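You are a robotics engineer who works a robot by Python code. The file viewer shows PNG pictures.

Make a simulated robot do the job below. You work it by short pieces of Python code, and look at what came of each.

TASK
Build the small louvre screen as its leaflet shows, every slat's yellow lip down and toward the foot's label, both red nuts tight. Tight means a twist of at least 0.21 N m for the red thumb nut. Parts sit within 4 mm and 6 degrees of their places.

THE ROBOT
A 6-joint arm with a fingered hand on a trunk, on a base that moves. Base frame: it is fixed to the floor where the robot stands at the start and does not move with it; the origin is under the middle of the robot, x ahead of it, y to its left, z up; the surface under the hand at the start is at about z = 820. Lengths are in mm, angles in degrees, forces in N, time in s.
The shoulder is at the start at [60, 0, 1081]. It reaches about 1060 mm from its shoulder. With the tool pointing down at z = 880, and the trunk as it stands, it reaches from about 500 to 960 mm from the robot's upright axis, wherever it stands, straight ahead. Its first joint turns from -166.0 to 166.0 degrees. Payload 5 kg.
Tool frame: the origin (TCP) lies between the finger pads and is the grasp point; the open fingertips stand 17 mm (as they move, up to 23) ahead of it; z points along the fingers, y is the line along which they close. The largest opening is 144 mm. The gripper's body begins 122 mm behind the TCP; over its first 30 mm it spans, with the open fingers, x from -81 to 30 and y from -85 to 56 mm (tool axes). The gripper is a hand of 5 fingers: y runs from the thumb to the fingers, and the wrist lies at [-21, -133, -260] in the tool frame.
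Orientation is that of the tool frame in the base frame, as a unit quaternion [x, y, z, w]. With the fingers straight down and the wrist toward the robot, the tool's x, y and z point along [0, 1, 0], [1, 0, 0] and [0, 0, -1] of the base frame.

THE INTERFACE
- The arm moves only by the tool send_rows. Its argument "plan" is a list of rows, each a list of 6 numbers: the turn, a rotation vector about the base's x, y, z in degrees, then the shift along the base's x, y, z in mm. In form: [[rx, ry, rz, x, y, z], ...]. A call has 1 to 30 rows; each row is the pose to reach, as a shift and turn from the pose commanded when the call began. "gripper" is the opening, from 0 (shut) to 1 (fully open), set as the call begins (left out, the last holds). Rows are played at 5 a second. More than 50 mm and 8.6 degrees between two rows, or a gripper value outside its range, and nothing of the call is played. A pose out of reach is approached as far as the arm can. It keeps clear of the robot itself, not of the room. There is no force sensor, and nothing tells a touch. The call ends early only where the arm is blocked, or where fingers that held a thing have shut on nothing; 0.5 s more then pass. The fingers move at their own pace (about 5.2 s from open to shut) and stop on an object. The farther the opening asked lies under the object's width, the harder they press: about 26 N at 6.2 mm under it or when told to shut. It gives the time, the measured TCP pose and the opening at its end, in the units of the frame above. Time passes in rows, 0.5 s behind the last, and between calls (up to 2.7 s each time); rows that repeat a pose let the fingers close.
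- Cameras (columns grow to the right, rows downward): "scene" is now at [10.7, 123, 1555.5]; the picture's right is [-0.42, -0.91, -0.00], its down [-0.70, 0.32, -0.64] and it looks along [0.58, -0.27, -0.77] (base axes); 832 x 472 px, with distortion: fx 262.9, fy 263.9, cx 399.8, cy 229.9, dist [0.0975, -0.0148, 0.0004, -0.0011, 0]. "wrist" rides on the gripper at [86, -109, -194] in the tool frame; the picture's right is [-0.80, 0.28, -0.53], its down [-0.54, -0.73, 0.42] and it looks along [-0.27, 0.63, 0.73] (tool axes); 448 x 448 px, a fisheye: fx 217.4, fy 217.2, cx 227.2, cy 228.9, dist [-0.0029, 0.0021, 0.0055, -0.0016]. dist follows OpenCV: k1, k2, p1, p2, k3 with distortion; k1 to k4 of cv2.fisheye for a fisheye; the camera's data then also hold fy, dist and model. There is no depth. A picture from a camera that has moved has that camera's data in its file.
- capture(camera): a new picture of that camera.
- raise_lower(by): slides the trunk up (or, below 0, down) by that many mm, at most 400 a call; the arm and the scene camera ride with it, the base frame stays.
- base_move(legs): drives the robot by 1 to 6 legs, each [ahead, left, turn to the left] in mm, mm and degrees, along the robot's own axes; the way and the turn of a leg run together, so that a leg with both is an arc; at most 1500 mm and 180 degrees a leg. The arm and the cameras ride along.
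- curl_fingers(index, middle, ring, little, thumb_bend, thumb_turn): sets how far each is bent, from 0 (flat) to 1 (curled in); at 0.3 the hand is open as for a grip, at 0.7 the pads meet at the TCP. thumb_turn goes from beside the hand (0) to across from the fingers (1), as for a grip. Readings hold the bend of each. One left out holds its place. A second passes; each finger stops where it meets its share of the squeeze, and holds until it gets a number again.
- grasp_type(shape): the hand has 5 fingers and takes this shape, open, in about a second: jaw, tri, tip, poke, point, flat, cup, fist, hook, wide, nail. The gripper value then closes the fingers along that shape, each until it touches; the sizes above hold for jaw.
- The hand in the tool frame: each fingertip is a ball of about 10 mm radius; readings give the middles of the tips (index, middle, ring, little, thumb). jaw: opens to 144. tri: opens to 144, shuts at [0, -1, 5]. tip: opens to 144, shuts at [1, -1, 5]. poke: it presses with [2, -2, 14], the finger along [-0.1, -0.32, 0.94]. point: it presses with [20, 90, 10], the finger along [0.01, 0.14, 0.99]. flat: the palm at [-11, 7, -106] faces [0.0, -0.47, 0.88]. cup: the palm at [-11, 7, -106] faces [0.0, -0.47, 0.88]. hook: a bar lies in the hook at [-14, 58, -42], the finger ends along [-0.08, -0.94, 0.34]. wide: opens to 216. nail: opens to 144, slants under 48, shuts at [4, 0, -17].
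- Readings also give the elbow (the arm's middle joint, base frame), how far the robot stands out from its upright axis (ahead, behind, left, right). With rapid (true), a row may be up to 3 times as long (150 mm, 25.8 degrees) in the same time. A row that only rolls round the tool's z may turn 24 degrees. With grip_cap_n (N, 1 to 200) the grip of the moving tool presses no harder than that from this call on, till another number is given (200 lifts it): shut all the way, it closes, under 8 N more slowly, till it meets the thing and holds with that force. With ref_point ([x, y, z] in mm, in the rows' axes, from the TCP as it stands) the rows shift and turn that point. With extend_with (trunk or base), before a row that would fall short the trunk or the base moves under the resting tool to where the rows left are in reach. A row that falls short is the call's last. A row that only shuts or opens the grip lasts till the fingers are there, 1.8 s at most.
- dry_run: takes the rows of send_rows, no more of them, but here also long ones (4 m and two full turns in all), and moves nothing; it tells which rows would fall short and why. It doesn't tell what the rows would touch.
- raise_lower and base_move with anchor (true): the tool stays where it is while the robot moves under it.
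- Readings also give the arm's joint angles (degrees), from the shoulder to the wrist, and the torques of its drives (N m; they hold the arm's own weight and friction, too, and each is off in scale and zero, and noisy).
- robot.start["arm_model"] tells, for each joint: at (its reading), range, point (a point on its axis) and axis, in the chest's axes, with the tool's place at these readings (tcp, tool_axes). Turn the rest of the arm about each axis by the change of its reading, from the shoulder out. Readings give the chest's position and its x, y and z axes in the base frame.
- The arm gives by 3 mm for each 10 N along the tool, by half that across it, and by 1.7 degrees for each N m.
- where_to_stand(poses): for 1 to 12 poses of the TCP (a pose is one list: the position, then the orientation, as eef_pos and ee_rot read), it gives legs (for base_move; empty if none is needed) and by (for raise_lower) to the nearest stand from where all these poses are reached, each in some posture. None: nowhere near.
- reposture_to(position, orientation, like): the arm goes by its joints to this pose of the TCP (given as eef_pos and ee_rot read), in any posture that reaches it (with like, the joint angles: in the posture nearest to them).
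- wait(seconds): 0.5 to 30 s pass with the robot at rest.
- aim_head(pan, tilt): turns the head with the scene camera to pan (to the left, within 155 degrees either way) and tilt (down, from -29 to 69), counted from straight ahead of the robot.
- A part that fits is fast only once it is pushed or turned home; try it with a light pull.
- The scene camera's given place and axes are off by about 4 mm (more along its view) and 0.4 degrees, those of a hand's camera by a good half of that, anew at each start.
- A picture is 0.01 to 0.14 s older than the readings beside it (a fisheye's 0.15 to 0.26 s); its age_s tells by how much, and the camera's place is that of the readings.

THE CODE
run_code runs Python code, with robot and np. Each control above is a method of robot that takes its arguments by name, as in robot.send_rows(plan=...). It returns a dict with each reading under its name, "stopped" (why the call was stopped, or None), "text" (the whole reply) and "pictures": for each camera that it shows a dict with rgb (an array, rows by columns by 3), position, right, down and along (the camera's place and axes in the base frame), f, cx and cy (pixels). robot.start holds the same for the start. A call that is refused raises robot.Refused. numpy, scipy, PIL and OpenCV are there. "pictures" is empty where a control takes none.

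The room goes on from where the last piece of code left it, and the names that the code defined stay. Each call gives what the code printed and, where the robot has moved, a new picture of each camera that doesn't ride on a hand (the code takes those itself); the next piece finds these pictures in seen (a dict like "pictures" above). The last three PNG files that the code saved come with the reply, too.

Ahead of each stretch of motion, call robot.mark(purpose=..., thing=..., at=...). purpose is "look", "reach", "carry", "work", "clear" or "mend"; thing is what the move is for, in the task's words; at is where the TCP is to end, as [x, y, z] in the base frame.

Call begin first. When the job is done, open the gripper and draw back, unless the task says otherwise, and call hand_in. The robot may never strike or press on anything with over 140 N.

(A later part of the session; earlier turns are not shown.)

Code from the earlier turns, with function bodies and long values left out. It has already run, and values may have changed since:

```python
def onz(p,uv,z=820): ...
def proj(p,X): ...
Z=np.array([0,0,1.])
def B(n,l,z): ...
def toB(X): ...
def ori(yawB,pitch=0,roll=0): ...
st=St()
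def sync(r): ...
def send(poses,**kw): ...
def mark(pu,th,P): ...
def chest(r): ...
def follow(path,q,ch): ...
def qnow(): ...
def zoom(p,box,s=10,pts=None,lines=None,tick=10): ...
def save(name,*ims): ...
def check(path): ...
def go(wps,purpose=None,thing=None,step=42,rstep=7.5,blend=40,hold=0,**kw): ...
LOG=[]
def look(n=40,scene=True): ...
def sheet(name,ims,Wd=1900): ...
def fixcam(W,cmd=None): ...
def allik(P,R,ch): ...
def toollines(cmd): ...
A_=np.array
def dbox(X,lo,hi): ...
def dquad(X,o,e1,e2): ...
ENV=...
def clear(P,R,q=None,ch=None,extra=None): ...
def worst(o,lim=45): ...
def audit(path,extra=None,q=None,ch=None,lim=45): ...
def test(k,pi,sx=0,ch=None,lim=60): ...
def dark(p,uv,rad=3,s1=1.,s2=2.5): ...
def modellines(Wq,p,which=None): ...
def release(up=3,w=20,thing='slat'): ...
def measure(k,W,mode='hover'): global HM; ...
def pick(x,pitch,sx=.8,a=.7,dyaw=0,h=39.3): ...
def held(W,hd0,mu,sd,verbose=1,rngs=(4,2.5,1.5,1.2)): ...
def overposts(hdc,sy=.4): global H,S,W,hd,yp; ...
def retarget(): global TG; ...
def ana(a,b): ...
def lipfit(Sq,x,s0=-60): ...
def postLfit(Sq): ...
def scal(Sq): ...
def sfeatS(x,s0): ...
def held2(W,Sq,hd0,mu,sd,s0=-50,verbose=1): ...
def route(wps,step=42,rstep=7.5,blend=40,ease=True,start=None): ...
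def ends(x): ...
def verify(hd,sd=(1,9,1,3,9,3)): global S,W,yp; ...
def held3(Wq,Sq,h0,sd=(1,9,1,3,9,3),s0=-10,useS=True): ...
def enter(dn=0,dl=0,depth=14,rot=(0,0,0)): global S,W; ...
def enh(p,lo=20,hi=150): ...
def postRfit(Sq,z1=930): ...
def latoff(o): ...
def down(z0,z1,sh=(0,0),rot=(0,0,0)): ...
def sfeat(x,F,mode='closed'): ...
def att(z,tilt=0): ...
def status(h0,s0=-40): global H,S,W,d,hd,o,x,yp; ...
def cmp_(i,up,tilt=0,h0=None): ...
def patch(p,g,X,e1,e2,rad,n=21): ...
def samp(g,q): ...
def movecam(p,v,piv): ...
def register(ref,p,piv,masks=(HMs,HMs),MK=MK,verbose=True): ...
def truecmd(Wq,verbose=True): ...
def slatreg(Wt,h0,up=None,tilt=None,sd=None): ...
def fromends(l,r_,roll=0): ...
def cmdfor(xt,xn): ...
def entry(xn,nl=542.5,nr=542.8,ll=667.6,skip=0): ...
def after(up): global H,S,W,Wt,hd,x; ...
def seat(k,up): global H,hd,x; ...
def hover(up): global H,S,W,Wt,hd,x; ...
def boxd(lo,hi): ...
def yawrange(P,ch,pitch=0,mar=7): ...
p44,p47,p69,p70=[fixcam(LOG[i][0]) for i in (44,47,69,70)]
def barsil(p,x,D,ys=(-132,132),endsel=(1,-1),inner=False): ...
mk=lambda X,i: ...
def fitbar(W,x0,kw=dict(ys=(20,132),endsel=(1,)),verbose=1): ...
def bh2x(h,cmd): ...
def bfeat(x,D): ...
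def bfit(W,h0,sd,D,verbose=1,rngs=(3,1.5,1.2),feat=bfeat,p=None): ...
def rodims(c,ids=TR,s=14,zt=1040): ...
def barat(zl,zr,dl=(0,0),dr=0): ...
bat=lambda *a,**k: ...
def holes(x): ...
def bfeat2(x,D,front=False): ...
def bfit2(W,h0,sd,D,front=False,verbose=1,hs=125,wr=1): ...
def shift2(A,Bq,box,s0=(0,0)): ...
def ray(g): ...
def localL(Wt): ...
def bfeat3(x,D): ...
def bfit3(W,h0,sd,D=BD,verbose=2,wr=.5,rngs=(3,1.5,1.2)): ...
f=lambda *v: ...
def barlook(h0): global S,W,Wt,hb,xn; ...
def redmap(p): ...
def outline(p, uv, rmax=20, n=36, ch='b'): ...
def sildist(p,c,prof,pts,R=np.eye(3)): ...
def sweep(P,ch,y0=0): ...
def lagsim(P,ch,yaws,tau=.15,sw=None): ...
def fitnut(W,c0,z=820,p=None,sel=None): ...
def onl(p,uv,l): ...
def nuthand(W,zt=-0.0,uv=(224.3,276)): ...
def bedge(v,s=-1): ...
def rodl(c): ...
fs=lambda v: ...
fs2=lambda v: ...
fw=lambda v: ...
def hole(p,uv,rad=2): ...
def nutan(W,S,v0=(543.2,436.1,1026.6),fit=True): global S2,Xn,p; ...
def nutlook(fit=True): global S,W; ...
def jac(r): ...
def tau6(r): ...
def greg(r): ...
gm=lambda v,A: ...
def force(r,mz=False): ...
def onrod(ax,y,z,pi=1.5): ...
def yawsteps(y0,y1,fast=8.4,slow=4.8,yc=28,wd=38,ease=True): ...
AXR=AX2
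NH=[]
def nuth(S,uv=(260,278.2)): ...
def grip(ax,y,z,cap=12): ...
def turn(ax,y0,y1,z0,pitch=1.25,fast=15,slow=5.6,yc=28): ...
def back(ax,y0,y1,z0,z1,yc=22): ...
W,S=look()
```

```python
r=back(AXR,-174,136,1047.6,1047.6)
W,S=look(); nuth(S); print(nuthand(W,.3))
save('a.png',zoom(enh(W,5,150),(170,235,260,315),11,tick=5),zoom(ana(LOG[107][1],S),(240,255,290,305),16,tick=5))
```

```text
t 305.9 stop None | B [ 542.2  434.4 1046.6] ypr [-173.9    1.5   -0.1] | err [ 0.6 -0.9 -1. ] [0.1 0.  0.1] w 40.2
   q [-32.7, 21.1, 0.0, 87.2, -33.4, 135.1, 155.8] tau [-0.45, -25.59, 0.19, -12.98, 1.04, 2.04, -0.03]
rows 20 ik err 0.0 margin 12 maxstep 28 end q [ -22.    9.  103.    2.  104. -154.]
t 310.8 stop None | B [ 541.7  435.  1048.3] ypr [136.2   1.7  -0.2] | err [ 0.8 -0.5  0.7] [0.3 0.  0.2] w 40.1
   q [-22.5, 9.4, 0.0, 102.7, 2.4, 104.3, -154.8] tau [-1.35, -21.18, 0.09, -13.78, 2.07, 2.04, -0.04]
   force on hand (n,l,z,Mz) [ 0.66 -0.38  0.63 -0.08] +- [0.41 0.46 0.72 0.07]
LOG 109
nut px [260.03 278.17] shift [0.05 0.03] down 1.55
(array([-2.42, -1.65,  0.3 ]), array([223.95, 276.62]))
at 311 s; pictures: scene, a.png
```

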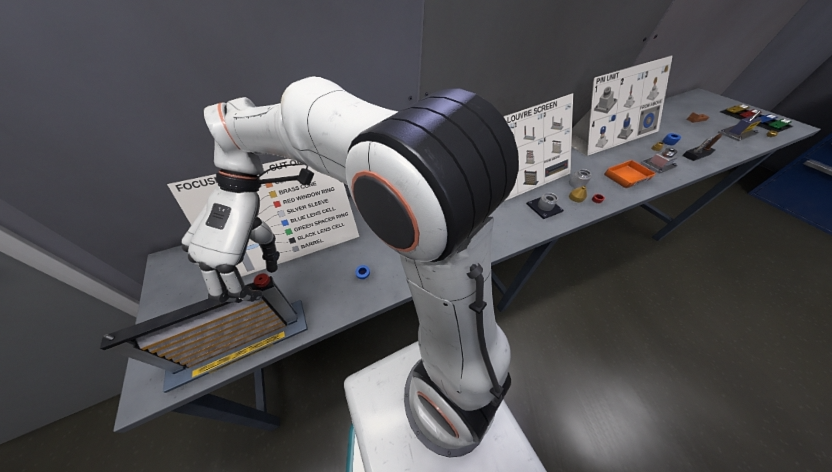

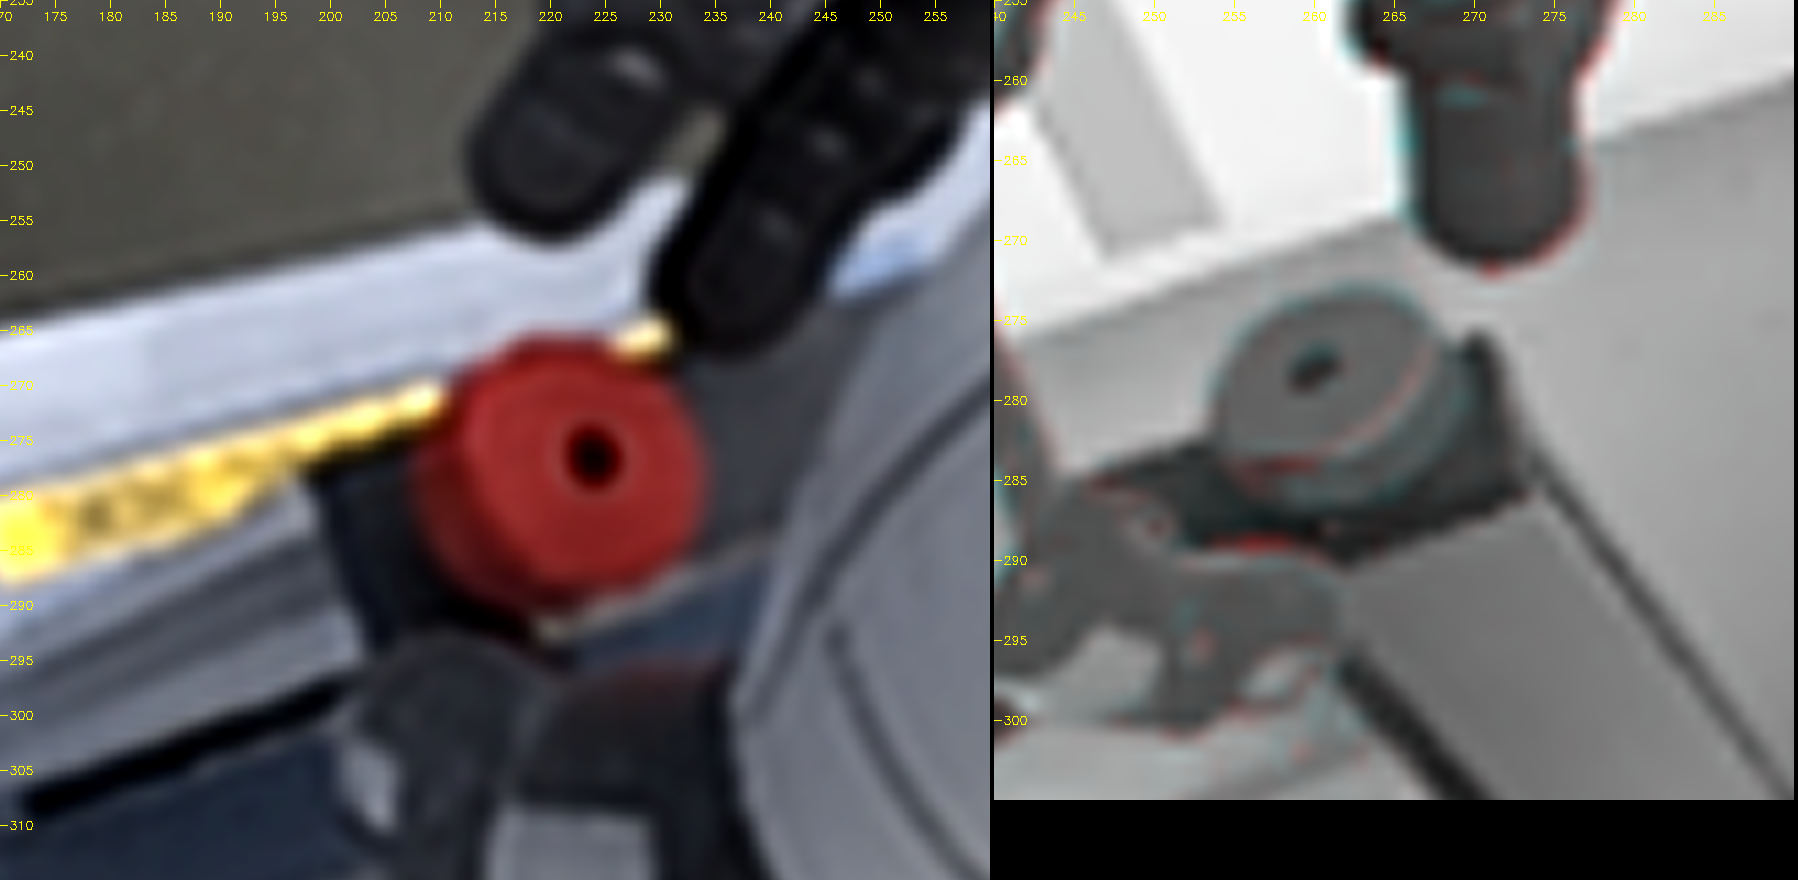

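```python
def nuth2(S,ref=105,box=(251,271,266,281),box2=(262,294,296,326),dv=(.19,.23)):
    dv=A_(dv); sh,e=shift2(LOG[ref][1],S,box2); s,e=shift2(LOG[ref][1],S,box); u=s-sh; print('outline shift',u,'down',(u@dv/(dv@dv)).round(2))
for i in (107,109): nuth2(LOG[i][1])
grip(AXR,136,1047.6)
r=turn(AXR+[.2,0],136,-174,1047.4,1.0)
W,S=look(); print(nuthand(W,.3))
save('a.png',zoom(ana(LOG[106][0],W),(170,235,260,315),11,tick=5))
```

```text
outline shift [0.33 0.06] down 0.86
outline shift [0.34 0.13] down 1.08
t 312.5 stop None | B [ 540.2  434.5 1047.8] ypr [136.    2.    0.1] | err [-0.7 -0.9  0.2] [ 0.2  0.4 -0. ] w 15.8
   q [-22.5, 9.5, 0.0, 102.7, 2.3, 104.5, -154.5] tau [-0.52, -21.54, 0.17, -14.05, 2.12, 1.72, -0.02]
[[13.7, 15.7, 5.7], [-12.8, 19.9, 5.6], [-34.9, -9.8, -85.9], [-50.8, -9.4, -93.5], [0.4, -23.2, 5.1]]
   force on hand (n,l,z,Mz) [-1.01 -0.46  0.44  0.07] +- [0.41 0.46 0.73 0.07]
rows 28 ik err 0.0 margin 12 maxstep 20 end q [-33.  21.  87. -33. 135. 156.]
t 318.5 stop None | B [ 542.1  434.5 1046.6] ypr [-174.6    1.9    0.7] | err [ 0.3 -0.8  0.1] [-0.8  0.3 -0.6] w 16.3
   q [-32.8, 21.5, 0.0, 86.8, -33.8, 135.7, 156.6] tau [-2.13, -25.63, 0.02, -12.98, 2.3, 2.7, -0.21]
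[[13.1, 16.0, 4.2], [-12.3, 18.5, 5.2], [-35.2, -6.6, -92.8], [-52.4, -7.8, -100.1], [0.4, -22.9, 4.4]]
   force on hand (n,l,z,Mz) [ 2.17 -3.98 -0.46  0.02] +- [0.54 0.52 0.82 0.08]
LOG 110
(array([-3.36, -1.1 ,  0.3 ]), array([224.78, 276.6 ]))
at 318 s; pictures: scene, a.png
```

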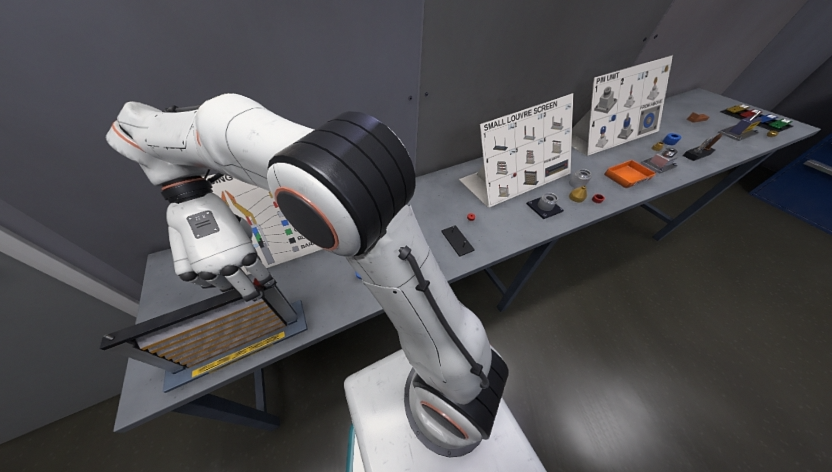

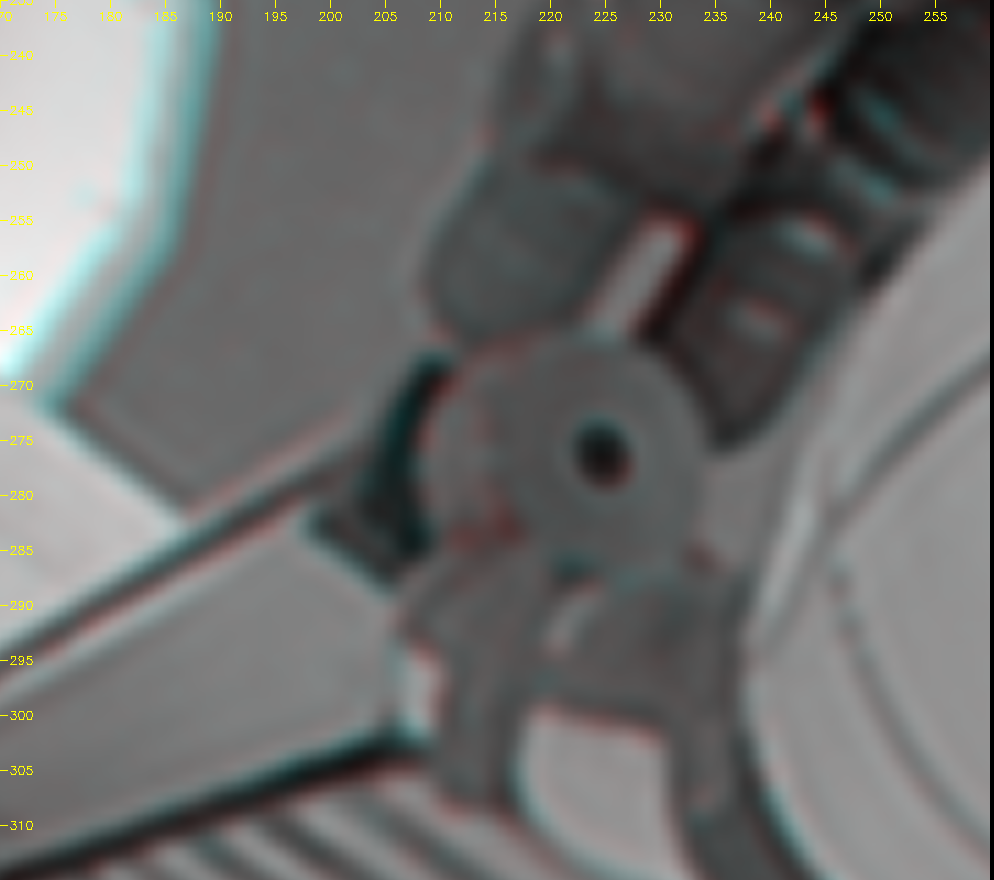

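```python
def rel(i0,ids,bn,bp,c=(542,435,1047)):
    A=LOG[i0][0]; pp=fixcam(A); dv=proj(pp,B(*c)-Z)[0]-proj(pp,B(*c))[0]; lat_=A_([-dv[1],dv[0]])/np.linalg.norm(dv)
    for i in ids:
        Bq=LOG[i][0]; s1,e1=shift2(A,Bq,bn); s2,e2=shift2(A,Bq,bp); h=hole(Bq,A_([224.3,276]))-hole(A,A_([224.3,276]))
        print(i,'patch down %.2f lat %.2f | hole down %.2f lat %.2f'%((s1-s2)@dv/(dv@dv),(s1-s2)@lat_,(h-s2)@dv/(dv@dv),(h-s2)@lat_),round(float(e1),3),round(float(e2),3))
rel(105,(107,109),(219,271,230,282),(185,281,203,304))
rel(106,(104,108,110),(219,271,230,282),(188,280,204,307))
ims=[zoom(enh(LOG[i][0],5,150),(192,258,240,300),9) for i in (104,106,108,110,105,107,109)]
sheet('a.png',ims,1800)
```

```text
107 patch down 1.03 lat -0.20 | hole down 0.77 lat -0.38 0.008 0.013
109 patch down 1.76 lat -0.22 | hole down 1.60 lat -0.46 0.008 0.014
104 patch down -0.32 lat -0.45 | hole down -0.82 lat -0.28 0.072 0.011
108 patch down 0.38 lat -0.42 | hole down 0.48 lat -0.07 0.063 0.009
110 patch down 1.54 lat 0.07 | hole down 1.38 lat -0.02 0.013 0.009
at 318 s; pictures: a.png
```

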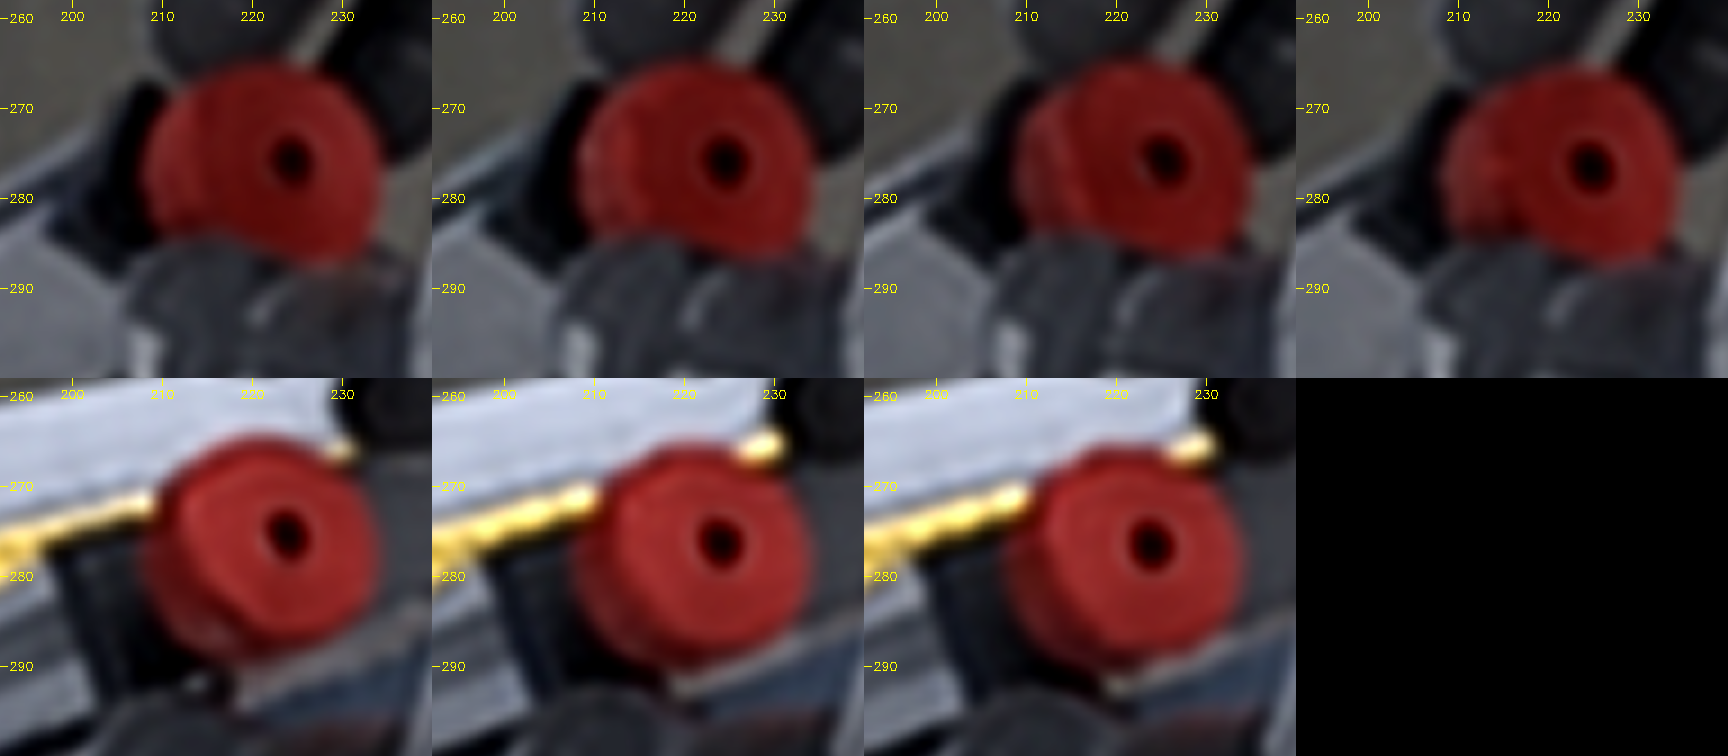

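```python
r=back(AXR,-174,136,1047.0,1047.0)
W,S=look(); nuth(S); rel(105,(len(LOG)-1,),(219,271,230,282),(185,281,203,304))
grip(AXR,136,1047.0)
r=turn(AXR+[.2,0],136,-174,1047.0,1.0)
W,S=look(); print(nuthand(W,.3)); rel(106,(len(LOG)-1,),(219,271,230,282),(188,280,204,307))
save('a.png',zoom(ana(LOG[110][0],W),(170,235,260,315),11,tick=5))
```

```text
t 320.0 stop None | B [ 542.   434.8 1047.7] ypr [-173.9    1.6    0.1] | err [ 0.4 -0.5  0.7] [-0.1  0.   0.1] w 41.7
   q [-32.8, 21.1, 0.0, 87.2, -33.5, 135.2, 156.0] tau [-0.69, -25.29, 0.21, -12.97, 1.01, 2.05, -0.04]
rows 20 ik err 0.0 margin 12 maxstep 28 end q [ -22.    9.  103.    2.  104. -154.]
t 324.8 stop None | B [ 541.1  435.7 1047.7] ypr [136.3   1.4  -0.3] | err [0.1 0.3 0.7] [ 0.1 -0.3  0.3] w 41.5
   q [-22.7, 9.3, 0.0, 102.8, 2.3, 104.0, -154.6] tau [-0.76, -21.29, 0.38, -14.04, 2.03, 2.1, -0.02]
   force on hand (n,l,z,Mz) [ 0.41  0.34 -0.52 -0.05] +- [0.41 0.46 0.73 0.07]
LOG 111
nut px [260.36 278.38] shift [0.02 0.04] down 2.8
111 patch down 2.71 lat -0.17 | hole down 2.49 lat -0.39 0.017 0.013
t 326.7 stop None | B [ 540.7  435.5 1047.5] ypr [136.1   1.3  -0. ] | err [-0.2  0.1  0.5] [-0.1 -0.2  0.1] w 20.5
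   q [-22.7, 9.4, 0.0, 102.7, 2.2, 104.1, -154.3] tau [-0.66, -21.59, 0.38, -14.23, 2.09, 2.07, -0.04]
[[11.5, 16.6, 6.0], [-11.2, 18.6, 5.2], [-35.0, -10.3, -84.9], [-51.3, -10.4, -94.9], [-0.3, -22.8, 4.4]]
   force on hand (n,l,z,Mz) [ 0.04  0.22 -0.93 -0.05] +- [0.41 0.46 0.73 0.07]
rows 28 ik err 0.0 margin 12 maxstep 20 end q [-33.  21.  87. -33. 135. 156.]
t 332.8 stop None | B [ 541.7  433.3 1046.8] ypr [-174.1    2.    -0. ] | err [-0.1 -2.   0.7] [-0.   0.5 -0.1] w 18.7
   q [-32.7, 21.4, 0.0, 87.0, -33.4, 135.4, 155.9] tau [-1.87, -26.24, 0.15, -12.86, 2.35, 2.56, -0.12]
[[12.2, 15.7, 5.1], [-11.2, 18.6, 5.2], [-36.0, -6.0, -93.7], [-52.8, -8.1, -100.5], [-1.7, -23.1, 2.9]]
   force on hand (n,l,z,Mz) [ 1.36 -4.31 -0.17  0.17] +- [0.54 0.52 0.82 0.08]
LOG 112
(array([-2.9 , -0.74,  0.3 ]), array([224.54, 276.13]))
112 patch down 1.19 lat 0.05 | hole down 1.04 lat 0.03 0.087 0.004
at 333 s; pictures: scene, a.png
```

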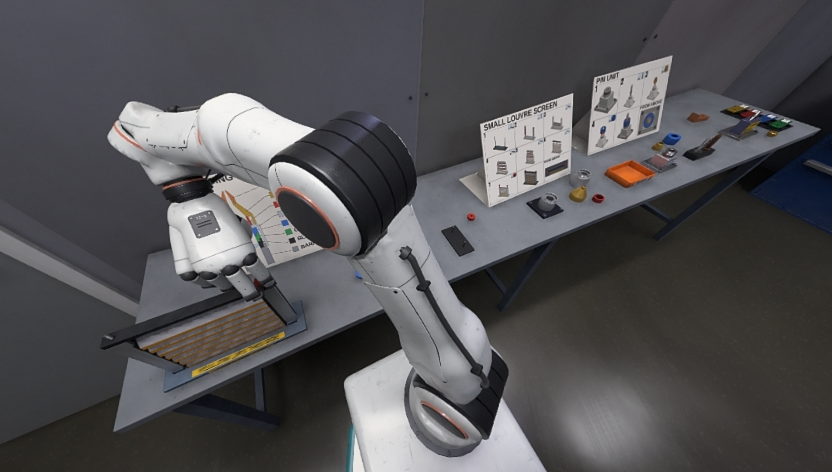

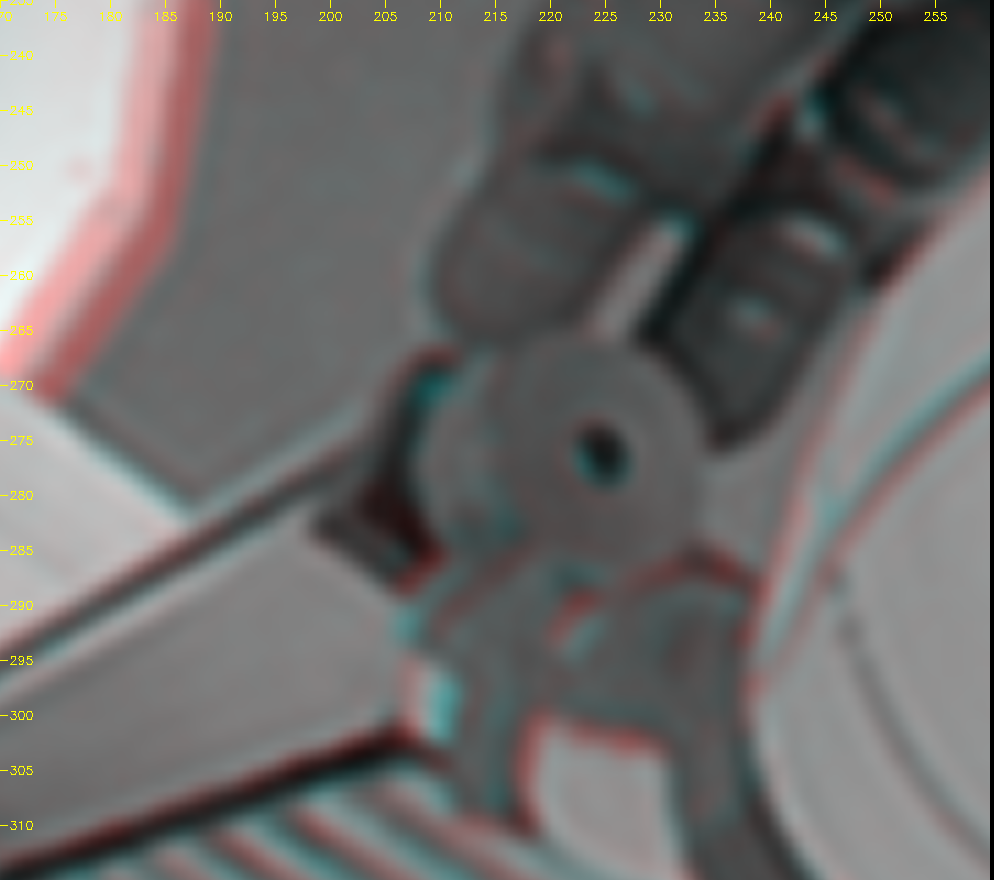

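```python
r=back(AXR,-174,-104,1046.6,1046.4)
W,S=look(); Wt0=W
grip(AXR+[.2,-.2],-104,1046.2,cap=200)
W,S=look(); Wt1=W
r=turn(AXR+[.4,-.4],-104,-174,1046.1,0,fast=7)
W,S=look(); Wt2=W; print(nuthand(W,.3)); rel(106,(len(LOG)-1,),(219,271,230,282),(188,280,204,307))
save('a.png',zoom(ana(Wt1,W),(190,235,260,315),11,tick=5),zoom(enh(W,5,150),(190,235,260,315),11,tick=5))
```

```text
t 334.5 stop None | B [ 542.1  434.2 1047.7] ypr [-173.9    1.7   -0.2] | err [ 0.5 -1.1  1.1] [0.2 0.3 0.1] w 42.9
   q [-32.7, 21.2, 0.0, 87.1, -33.3, 135.3, 155.6] tau [-0.53, -25.89, 0.49, -12.78, 1.05, 1.98, -0.04]
rows 5 ik err 0.0 margin 20 maxstep 16 end q [-49.  17.  93. -65. 132. 106.]
Traceback (most recent call last):
  File "code181", line 1, in <module>
    r=back(AXR,-174,-104,1046.6,1046.4)
  File "code174", line 18, in back
    r=send(path); force(r,True); return r
  File "code6", line 20, in send
    r=robot.send_rows(plan=[row(*p) for p in poses],**kw)
Refused: row 1 steps farther than a row can; nothing moved
at 334 s; pictures: scene
```

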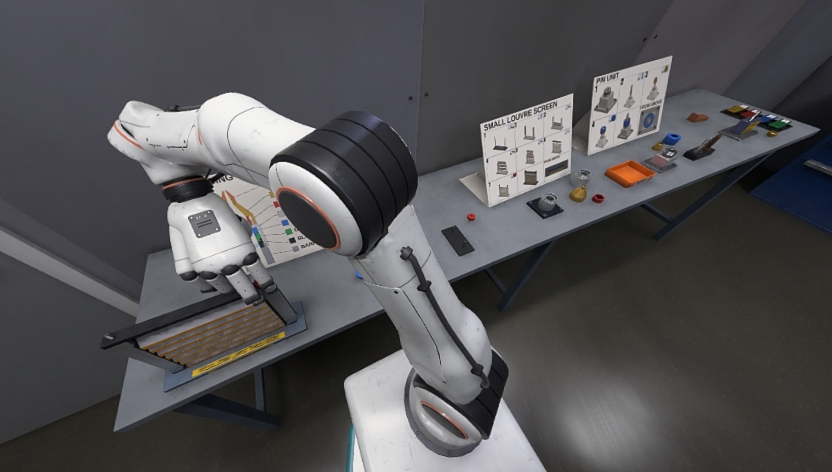

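```python
def swing(ax,y0,y1,z0,z1,yc=22):
    ys=yawsteps(y0,y1,21,10,yc,42); n=len(ys); bump=3 if n>15 else 1
    path=[onrod(ax,y,z0+(z1-z0)*(i+1)/n+bump*max(0,np.sin(np.pi*(i+1)/n))**.5) for i,y in enumerate(ys)]; assert check(path)
    r=send(path); force(r,True); return r
def back(ax,y0,y1,z0,z1,yc=22):
    mark('reach','red nut',onrod(ax,y1,z1)[0])
    r=send([onrod(ax,y0,z0)],gripper=40/144)
    if r['width']<33: r=send([onrod(ax,y0,z0)]*2)
    return swing(ax,y0,y1,z0,z1,yc)
r=swing(AXR,-174,-104,1046.6,1046.4)
W,S=look(); Wt0=W
grip(AXR,-104,1046.4,cap=200)
W,S=look(); Wt1=W
r=turn(AXR+[.4,-.4],-104,-174,1046.2,0,fast=7)
W,S=look(); Wt2=W; print(nuthand(W,.3)); rel(106,(len(LOG)-1,),(219,271,230,282),(188,280,204,307))
save('a.png',zoom(ana(Wt1,W),(190,235,260,315),11,tick=5),zoom(enh(W,5,150),(190,235,260,315),11,tick=5))
```

```text
rows 5 ik err 0.0 margin 21 maxstep 16 end q [-49.  17.  93. -65. 132. 106.]
t 336.0 stop None | B [ 542.4  434.5 1047.9] ypr [-103.7    1.4   -0.1] | err [ 0.2 -1.5  1.5] [0.1 0.1 0.3] w 43.1
   q [-49.4, 17.4, 0.0, 92.4, -65.5, 132.7, 105.1] tau [-0.98, -22.91, 0.18, -12.78, -0.95, 0.61, -0.03]
   force on hand (n,l,z,Mz) [ 0.26 -0.5   1.13  0.04] +- [0.39 0.61 0.84 0.07]
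LOG 113
t 337.9 stop None | B [ 541.8  436.5 1047.4] ypr [-103.8    1.4   -0.1] | err [-0.4  0.4  1. ] [0.1 0.1 0.2] w 17.0
   q [-49.4, 17.4, 0.0, 92.3, -65.5, 132.8, 105.2] tau [0.18, -23.97, 0.29, -11.38, -1.2, 0.58, 0.09]
[[12.8, 17.8, 5.0], [-12.3, 16.8, 5.9], [-35.2, -10.0, -84.6], [-51.3, -10.0, -93.8], [-0.5, -21.8, 3.6]]
   force on hand (n,l,z,Mz) [0.12 2.05 1.9  0.1 ] +- [0.39 0.61 0.84 0.07]
LOG 114
rows 11 ik err 0.0 margin 16 maxstep 7 end q [-33.  21.  87. -33. 135. 156.]
t 340.4 stop None | B [ 544.7  432.3 1045.1] ypr [-173.4    1.5    0.3] | err [ 2.7 -2.6 -1.1] [-0.3 -0.   0.6] w 16.1
   q [-32.8, 21.4, 0.0, 87.0, -34.3, 135.5, 155.4] tau [-2.5, -25.25, 0.25, -12.71, 2.65, 2.67, -0.06]
[[13.5, 14.6, 5.1], [-13.7, 18.7, 5.9], [-34.8, -6.1, -92.6], [-52.9, -8.2, -99.7], [-2.7, -21.4, 3.6]]
   force on hand (n,l,z,Mz) [ 1.97 -5.61  1.42  0.34] +- [0.54 0.52 0.82 0.08]
LOG 115
(array([-4.85,  0.15,  0.3 ]), array([226.19, 276.29]))
115 patch down 1.58 lat -0.14 | hole down 1.59 lat -0.13 0.042 0.006
at 340 s; pictures: scene, a.png
```

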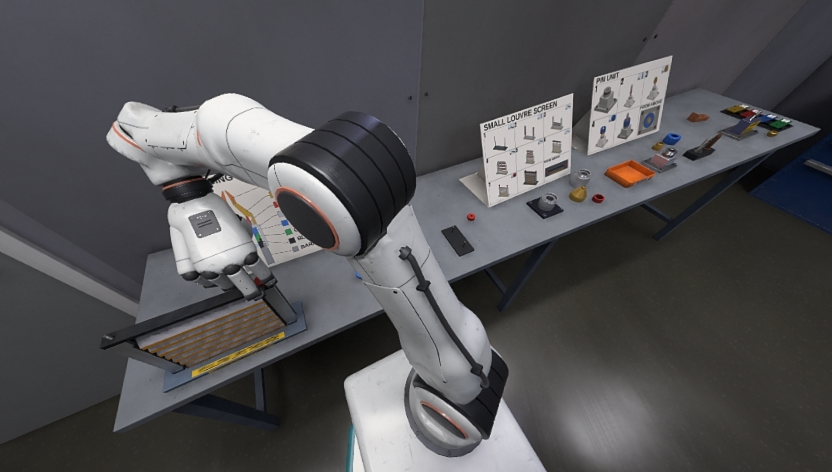

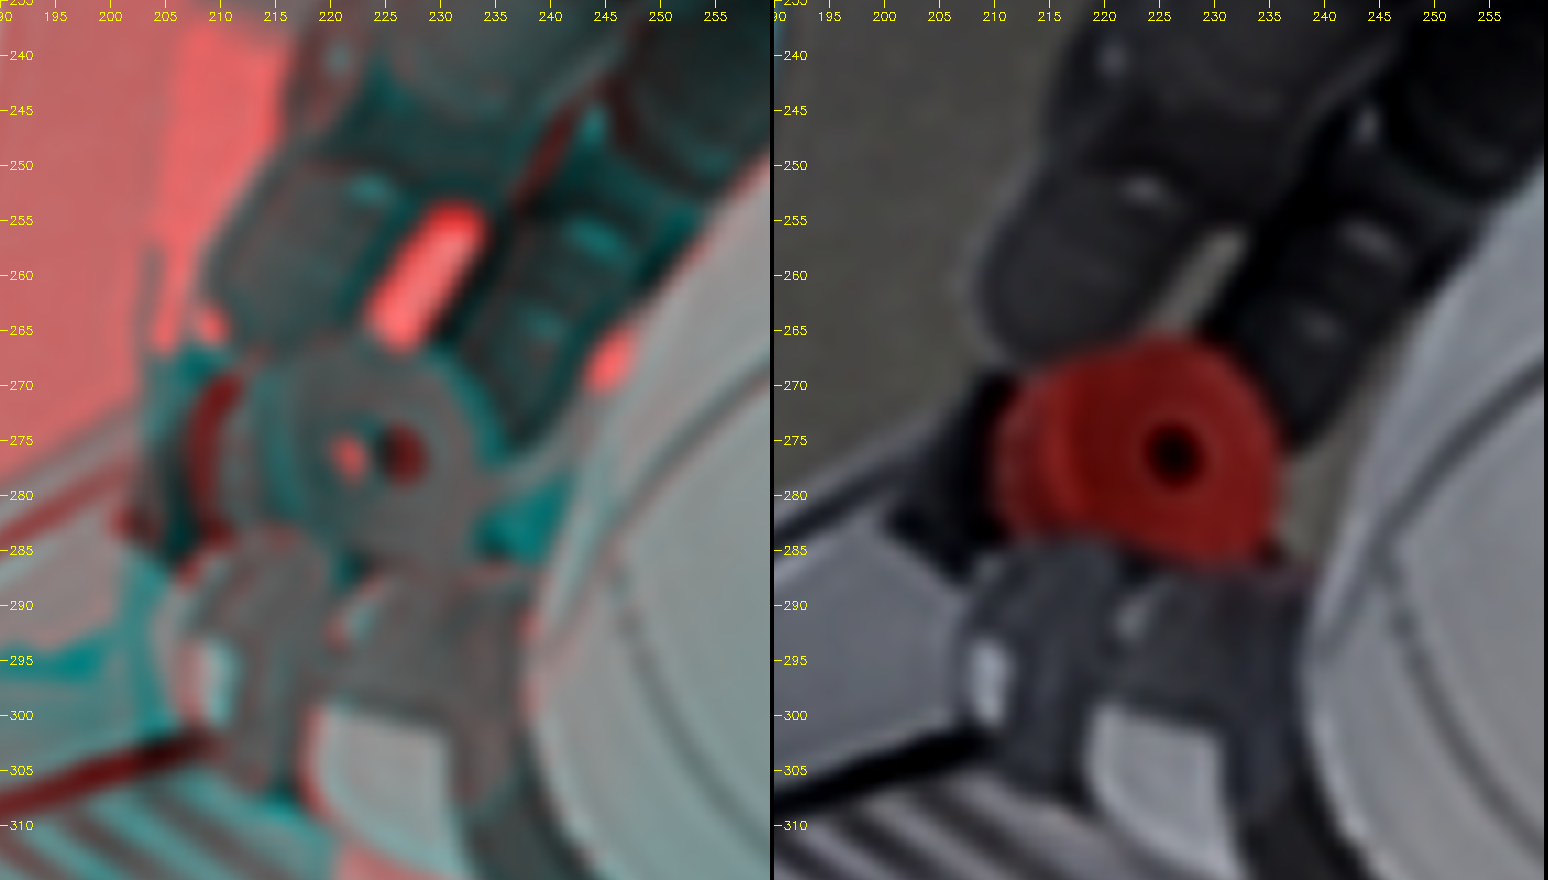

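```python
r=turn(AXR+[.6,-.8],-174,-183,1046.2,0,fast=5)
W,S=look(); print(nuthand(W,.3))
print([k for k in r.keys()])
save('a.png',zoom(ana(Wt2,W),(190,235,260,315),11,tick=5),zoom(enh(W,5,150),(190,235,260,315),11,tick=5))
```

```text
rows 3 ik err 0.0 margin 7 maxstep 4 end q [-31.  20.  89. -26. 130. 165.]
t 341.5 stop None | B [ 541.9  429.7 1046.3] ypr [177.3   1.9   0.2] | err [-0.2 -4.8  0.1] [-0.2  0.4  0.3] w 14.2
   q [-30.4, 19.9, 0.0, 89.3, -27.2, 131.0, 164.5] tau [-2.85, -25.82, 0.36, -16.52, 3.68, 1.84, -0.53]
[[10.7, 9.6, 3.2], [-13.7, 18.7, 5.9], [-34.8, -6.1, -92.6], [-52.9, -8.2, -99.7], [11.3, -13.7, 2.6]]
   force on hand (n,l,z,Mz) [ -4.74 -11.77  -0.77   0.22] +- [0.52 0.49 0.8  0.08]
LOG 116
(array([-9.72,  1.  ,  0.3 ]), array([229.92, 277.69]))
['stopped', 'text', 'time_s', 'eef_pos', 'ee_rot', 'width', 'shape', 'bend', 'fingertips', 'joint angles', 'joint torques', 'elbow', "joints allow a turn about the tool's z of", 'trunk travel left (down, up)', 'robot x, y, heading', 'stands out', 'chest position', 'chest axes', 'head pan, tilt', 'pictures']
at 341 s; pictures: scene, a.png
```

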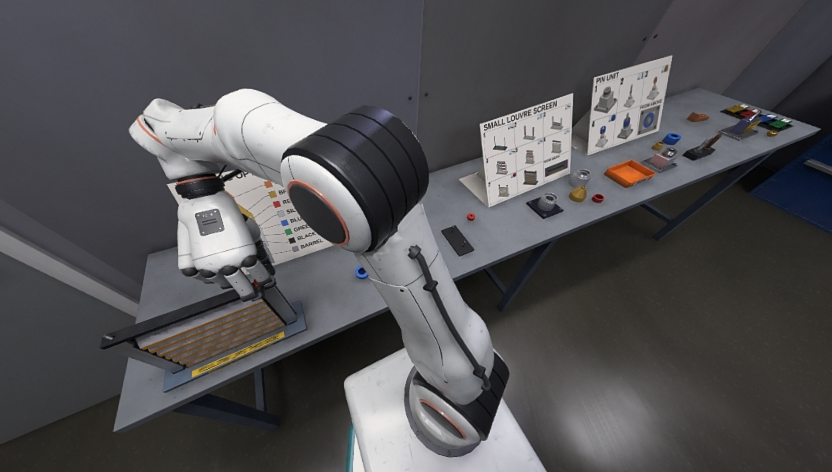

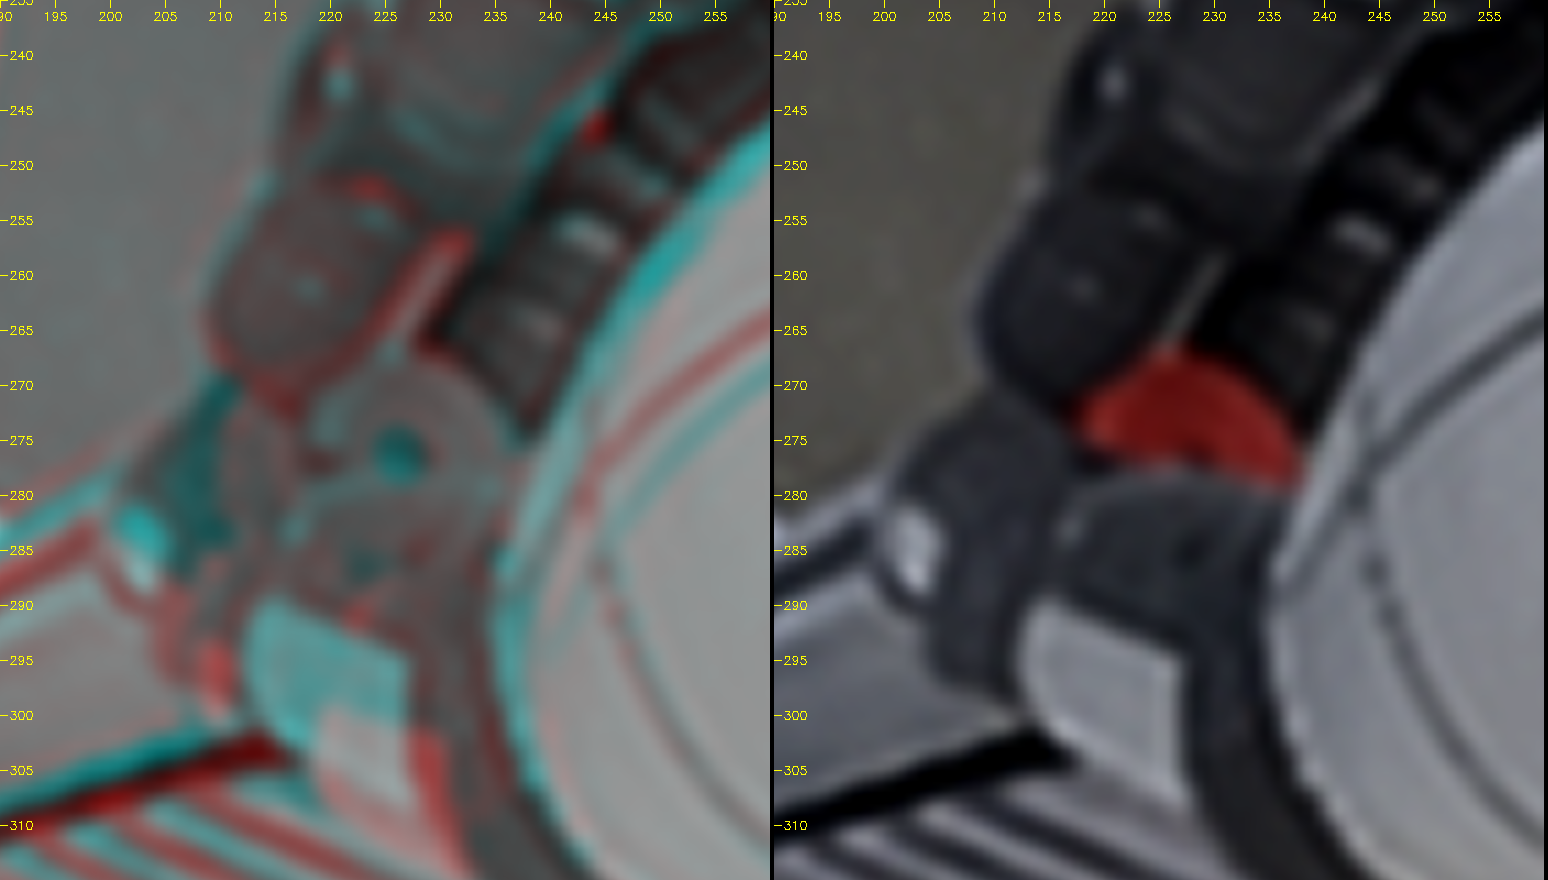

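```python
mark('clear','red nut',B(548,425,1090))
r=send([(st.P,st.R)],gripper=40/144); print(r['fingertips']); force(r,True)
assert r['width']>33
N2=B(649.2,-228.1,837.8); Rn=ori(-35,1.5)
ENV['nutR']=boxd([528,420,1027],[556,449,1046])
wps=[(st.P+B(1,-2,46),ori(-178,1.5)),(B(570,300,1085),ori(-150,0)),(B(635,-150,930),ori(-50,1.5)),(N2+32*Z,Rn)]
path=route(wps,45,8.3,24); audit(path[1:]+[(N2,Rn)],lim=80)
qs,e,m=follow(path,qnow(),chest(st.r)); print(len(path),np.round(qs).max(0),np.round(qs).min(0),np.abs(np.diff(qs,axis=0)).max(0).round()); print([toB(p_[0]).round() for p_ in path[:4]])
W,S=look(); print(shift2(LOG[105][1],S,(262,294,296,326)),shift2(LOG[105][1],S,(340,220,365,245)))
```

```text
t 343.2 stop None | B [ 542.1  433.9 1046.5] ypr [177.2   1.7  -0.1] | err [-0.  -0.6  0.3] [0.1 0.2 0.2] w 42.0
   q [-30.5, 19.9, 0.0, 89.0, -26.6, 130.7, 165.0] tau [-0.31, -25.59, 0.18, -12.94, 1.31, 2.13, -0.04]
[[11.4, 30.3, 5.1], [-11.8, 30.2, 5.9], [-34.8, -10.9, -78.9], [-51.0, -11.9, -87.6], [0.0, -31.8, 3.9]]
   force on hand (n,l,z,Mz) [-0.09 -0.05 -0.78 -0.  ] +- [0.52 0.49 0.8  0.08]
rows 21 ik 0.0 margin 16 end [ 46.  23. 119.  85.   8. -98.] {'postR': (61, 'thumb', 0.0), 'rodR': (41, 'fing', 0.0), 'leaf2': (42, 'fing', 0.99), 'bench': (1, 'thumb', 0.99), 'stack': (49, 'thumb', 0.0), 'nutR': (32, 'fing', 0.0)}
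21 [ 46.  19. 131.  55. 148. 160.] [-31.  -5.  85. -64.   7. -68.] [ 7.  7.  5. 64. 13. 72.]
[array([ 543.,  433., 1072.]), array([ 548.,  406., 1091.]), array([ 556.,  368., 1089.]), array([ 564.,  330., 1087.])]
LOG 117
(array([0.19, 0.05]), np.float32(0.049678013)) (array([13.46,  7.14]), np.float32(0.31728983))
at 343 s; pictures: scene
```

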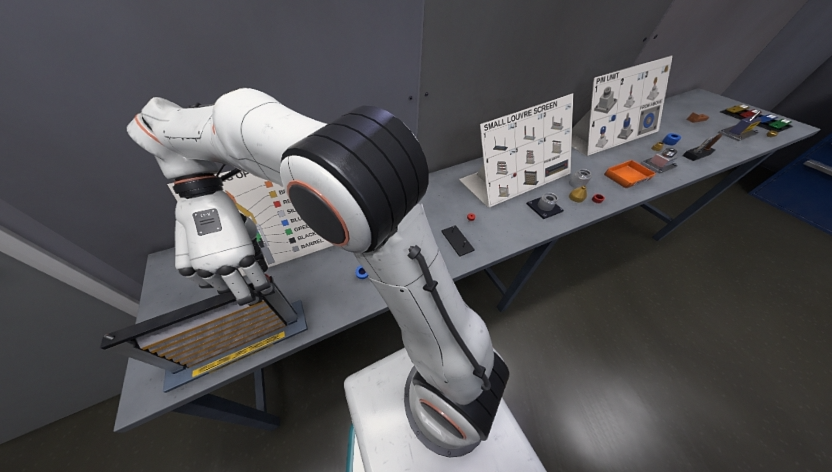

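```python
Rn=ori(5,1.5)
wps=[(st.P+B(1,-2,46),ori(-176,1.5)),(B(575,250,1090),ori(-125,1)),(B(630,-110,1050),ori(-45,1.5)),(B(647,-215,950),ori(-10,1.5)),(N2+32*Z,Rn)]
path=route(wps,45,8.3,24); audit(path[1:]+[(N2,Rn)],lim=80)
qs,e,m=follow(path,qnow(),chest(st.r)); mx=np.abs(np.diff(qs,axis=0)).max(0).round(); print(len(path),np.round(qs).max(0),np.round(qs).min(0),mx); print([toB(p_[0]).round() for p_ in path[:4]])
assert mx.max()<26 and len(path)<=30
r=go(wps,'reach','red nut',45,8.3,24)
W,S=look(); Wh2=W; Sone=S
n2=fitnut(W,(649.2,-228.1))
save('a.png',zoom(W,(0,0,448,448),2),zoom(W,(180,230,270,330),9)); save('b.png',zoom(S,(90,260,320,400),7))
```

```text
rows 25 ik 0.0 margin 13 end [  54.   31.  106.   49.   44. -118.] {'postR': (60, 'thumb', 0.0), 'rodR': (41, 'fing', 0.0), 'leaf2': (22, 'curl', 0.99), 'bench': (1, 'thumb', 0.99), 'stack': (50, 'thumb', 0.0), 'nutR': (31, 'thumb', 0.0)}
25 [ 54.  28. 127.  44. 151. 158.] [ -31.  -15.   84.  -69.   27. -114.] [ 8.  7.  5. 22. 12. 29.]
[array([ 543.,  433., 1073.]), array([ 546.,  414., 1092.]), array([ 551.,  384., 1092.]), array([ 557.,  355., 1091.])]
Traceback (most recent call last):
  File "code185", line 5, in <module>
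    assert mx.max()<26 and len(path)<=30
           ^^^^^^^^^^^^^^^^^^^^^^^^^^^^^
AssertionError
at 343 s; pictures: none, as the robot has not moved
```

```python
print('leaflet corner',toB(onz(p69,A_([(84.5,187.5),(32,319)]),821)))
Rn=ori(-8,1.5)
wps=[(st.P+B(1,-2,46),ori(-176,1.5)),(B(585,250,1090),ori(-125,1)),(B(640,-110,1070),ori(-48,0)),(B(648,-212,985),ori(-14,1)),(N2+32*Z,Rn)]
path=route(wps,45,8.3,24); audit(path[1:]+[(N2,Rn)],lim=80)
qs,e,m=follow(path,qnow(),chest(st.r)); mx=np.abs(np.diff(qs,axis=0)).max(0).round(); print(len(path),np.round(qs).max(0),np.round(qs).min(0),mx)
assert mx.max()<30 and len(path)<=30
r=go(wps,'reach','red nut',45,8.3,24)
W,S=look(); Wh2=W; Sone=S
n2=fitnut(W,(649.2,-228.1))
save('a.png',zoom(W,(0,0,448,448),2),zoom(W,(180,230,270,330),9)); save('b.png',zoom(S,(90,260,320,400),7))
```

```text
leaflet corner [[ 666.11 -320.47  821.  ]
 [ 855.26 -308.15  821.  ]]
rows 25 ik 0.0 margin 12 end [  52.   27.  111.   59.   33. -110.] {'postR': (61, 'thumb', 0.0), 'rodR': (41, 'fing', 0.0), 'leaf2': (26, 'curl', 0.99), 'bench': (1, 'thumb', 0.99), 'stack': (50, 'thumb', 0.0), 'nutR': (31, 'thumb', 0.0)}
25 [ 52.  24. 122.  52. 152. 158.] [ -31.  -13.   84.  -70.   31. -104.] [ 8.  6.  5. 19. 12. 26.]
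rows 25 ik err 0.0 margin 12 maxstep 26 end q [  52.   24.  111.   52.   35. -104.]
t 349.2 stop None | B [ 647.7 -228.9  871. ] ypr [-8.   1.5 -0.2] | err [-1.5 -0.8  1.2] [-0.2 -0.  -0. ] w 42.0
   q [52.2, 23.6, 0.0, 111.3, 52.8, 34.2, -104.0] tau [-0.73, -27.72, 0.25, -13.68, 1.29, 0.55, -0.01]
LOG 118
nut [ 649.6  -226.86] res [0.0, 0.1, 0.1, 0.2, 0.3, 0.7, 0.9, 0.4, -0.0, -0.1, 0.0, 0.1, 0.1, 0.2, 0.1, 0.0, 0.0, 0.0, -0.0, 0.0, 0.1, 0.1, 0.2, 0.4, 0.4, 0.2, 0.1, 0.1, -0.0, 0.0, 0.1, 0.1, 0.1, 0.0, 0.0, 0.0]
   hole [ 649.18 -226.76  837.6 ]
at 349 s; pictures: scene, a.png, b.png
```

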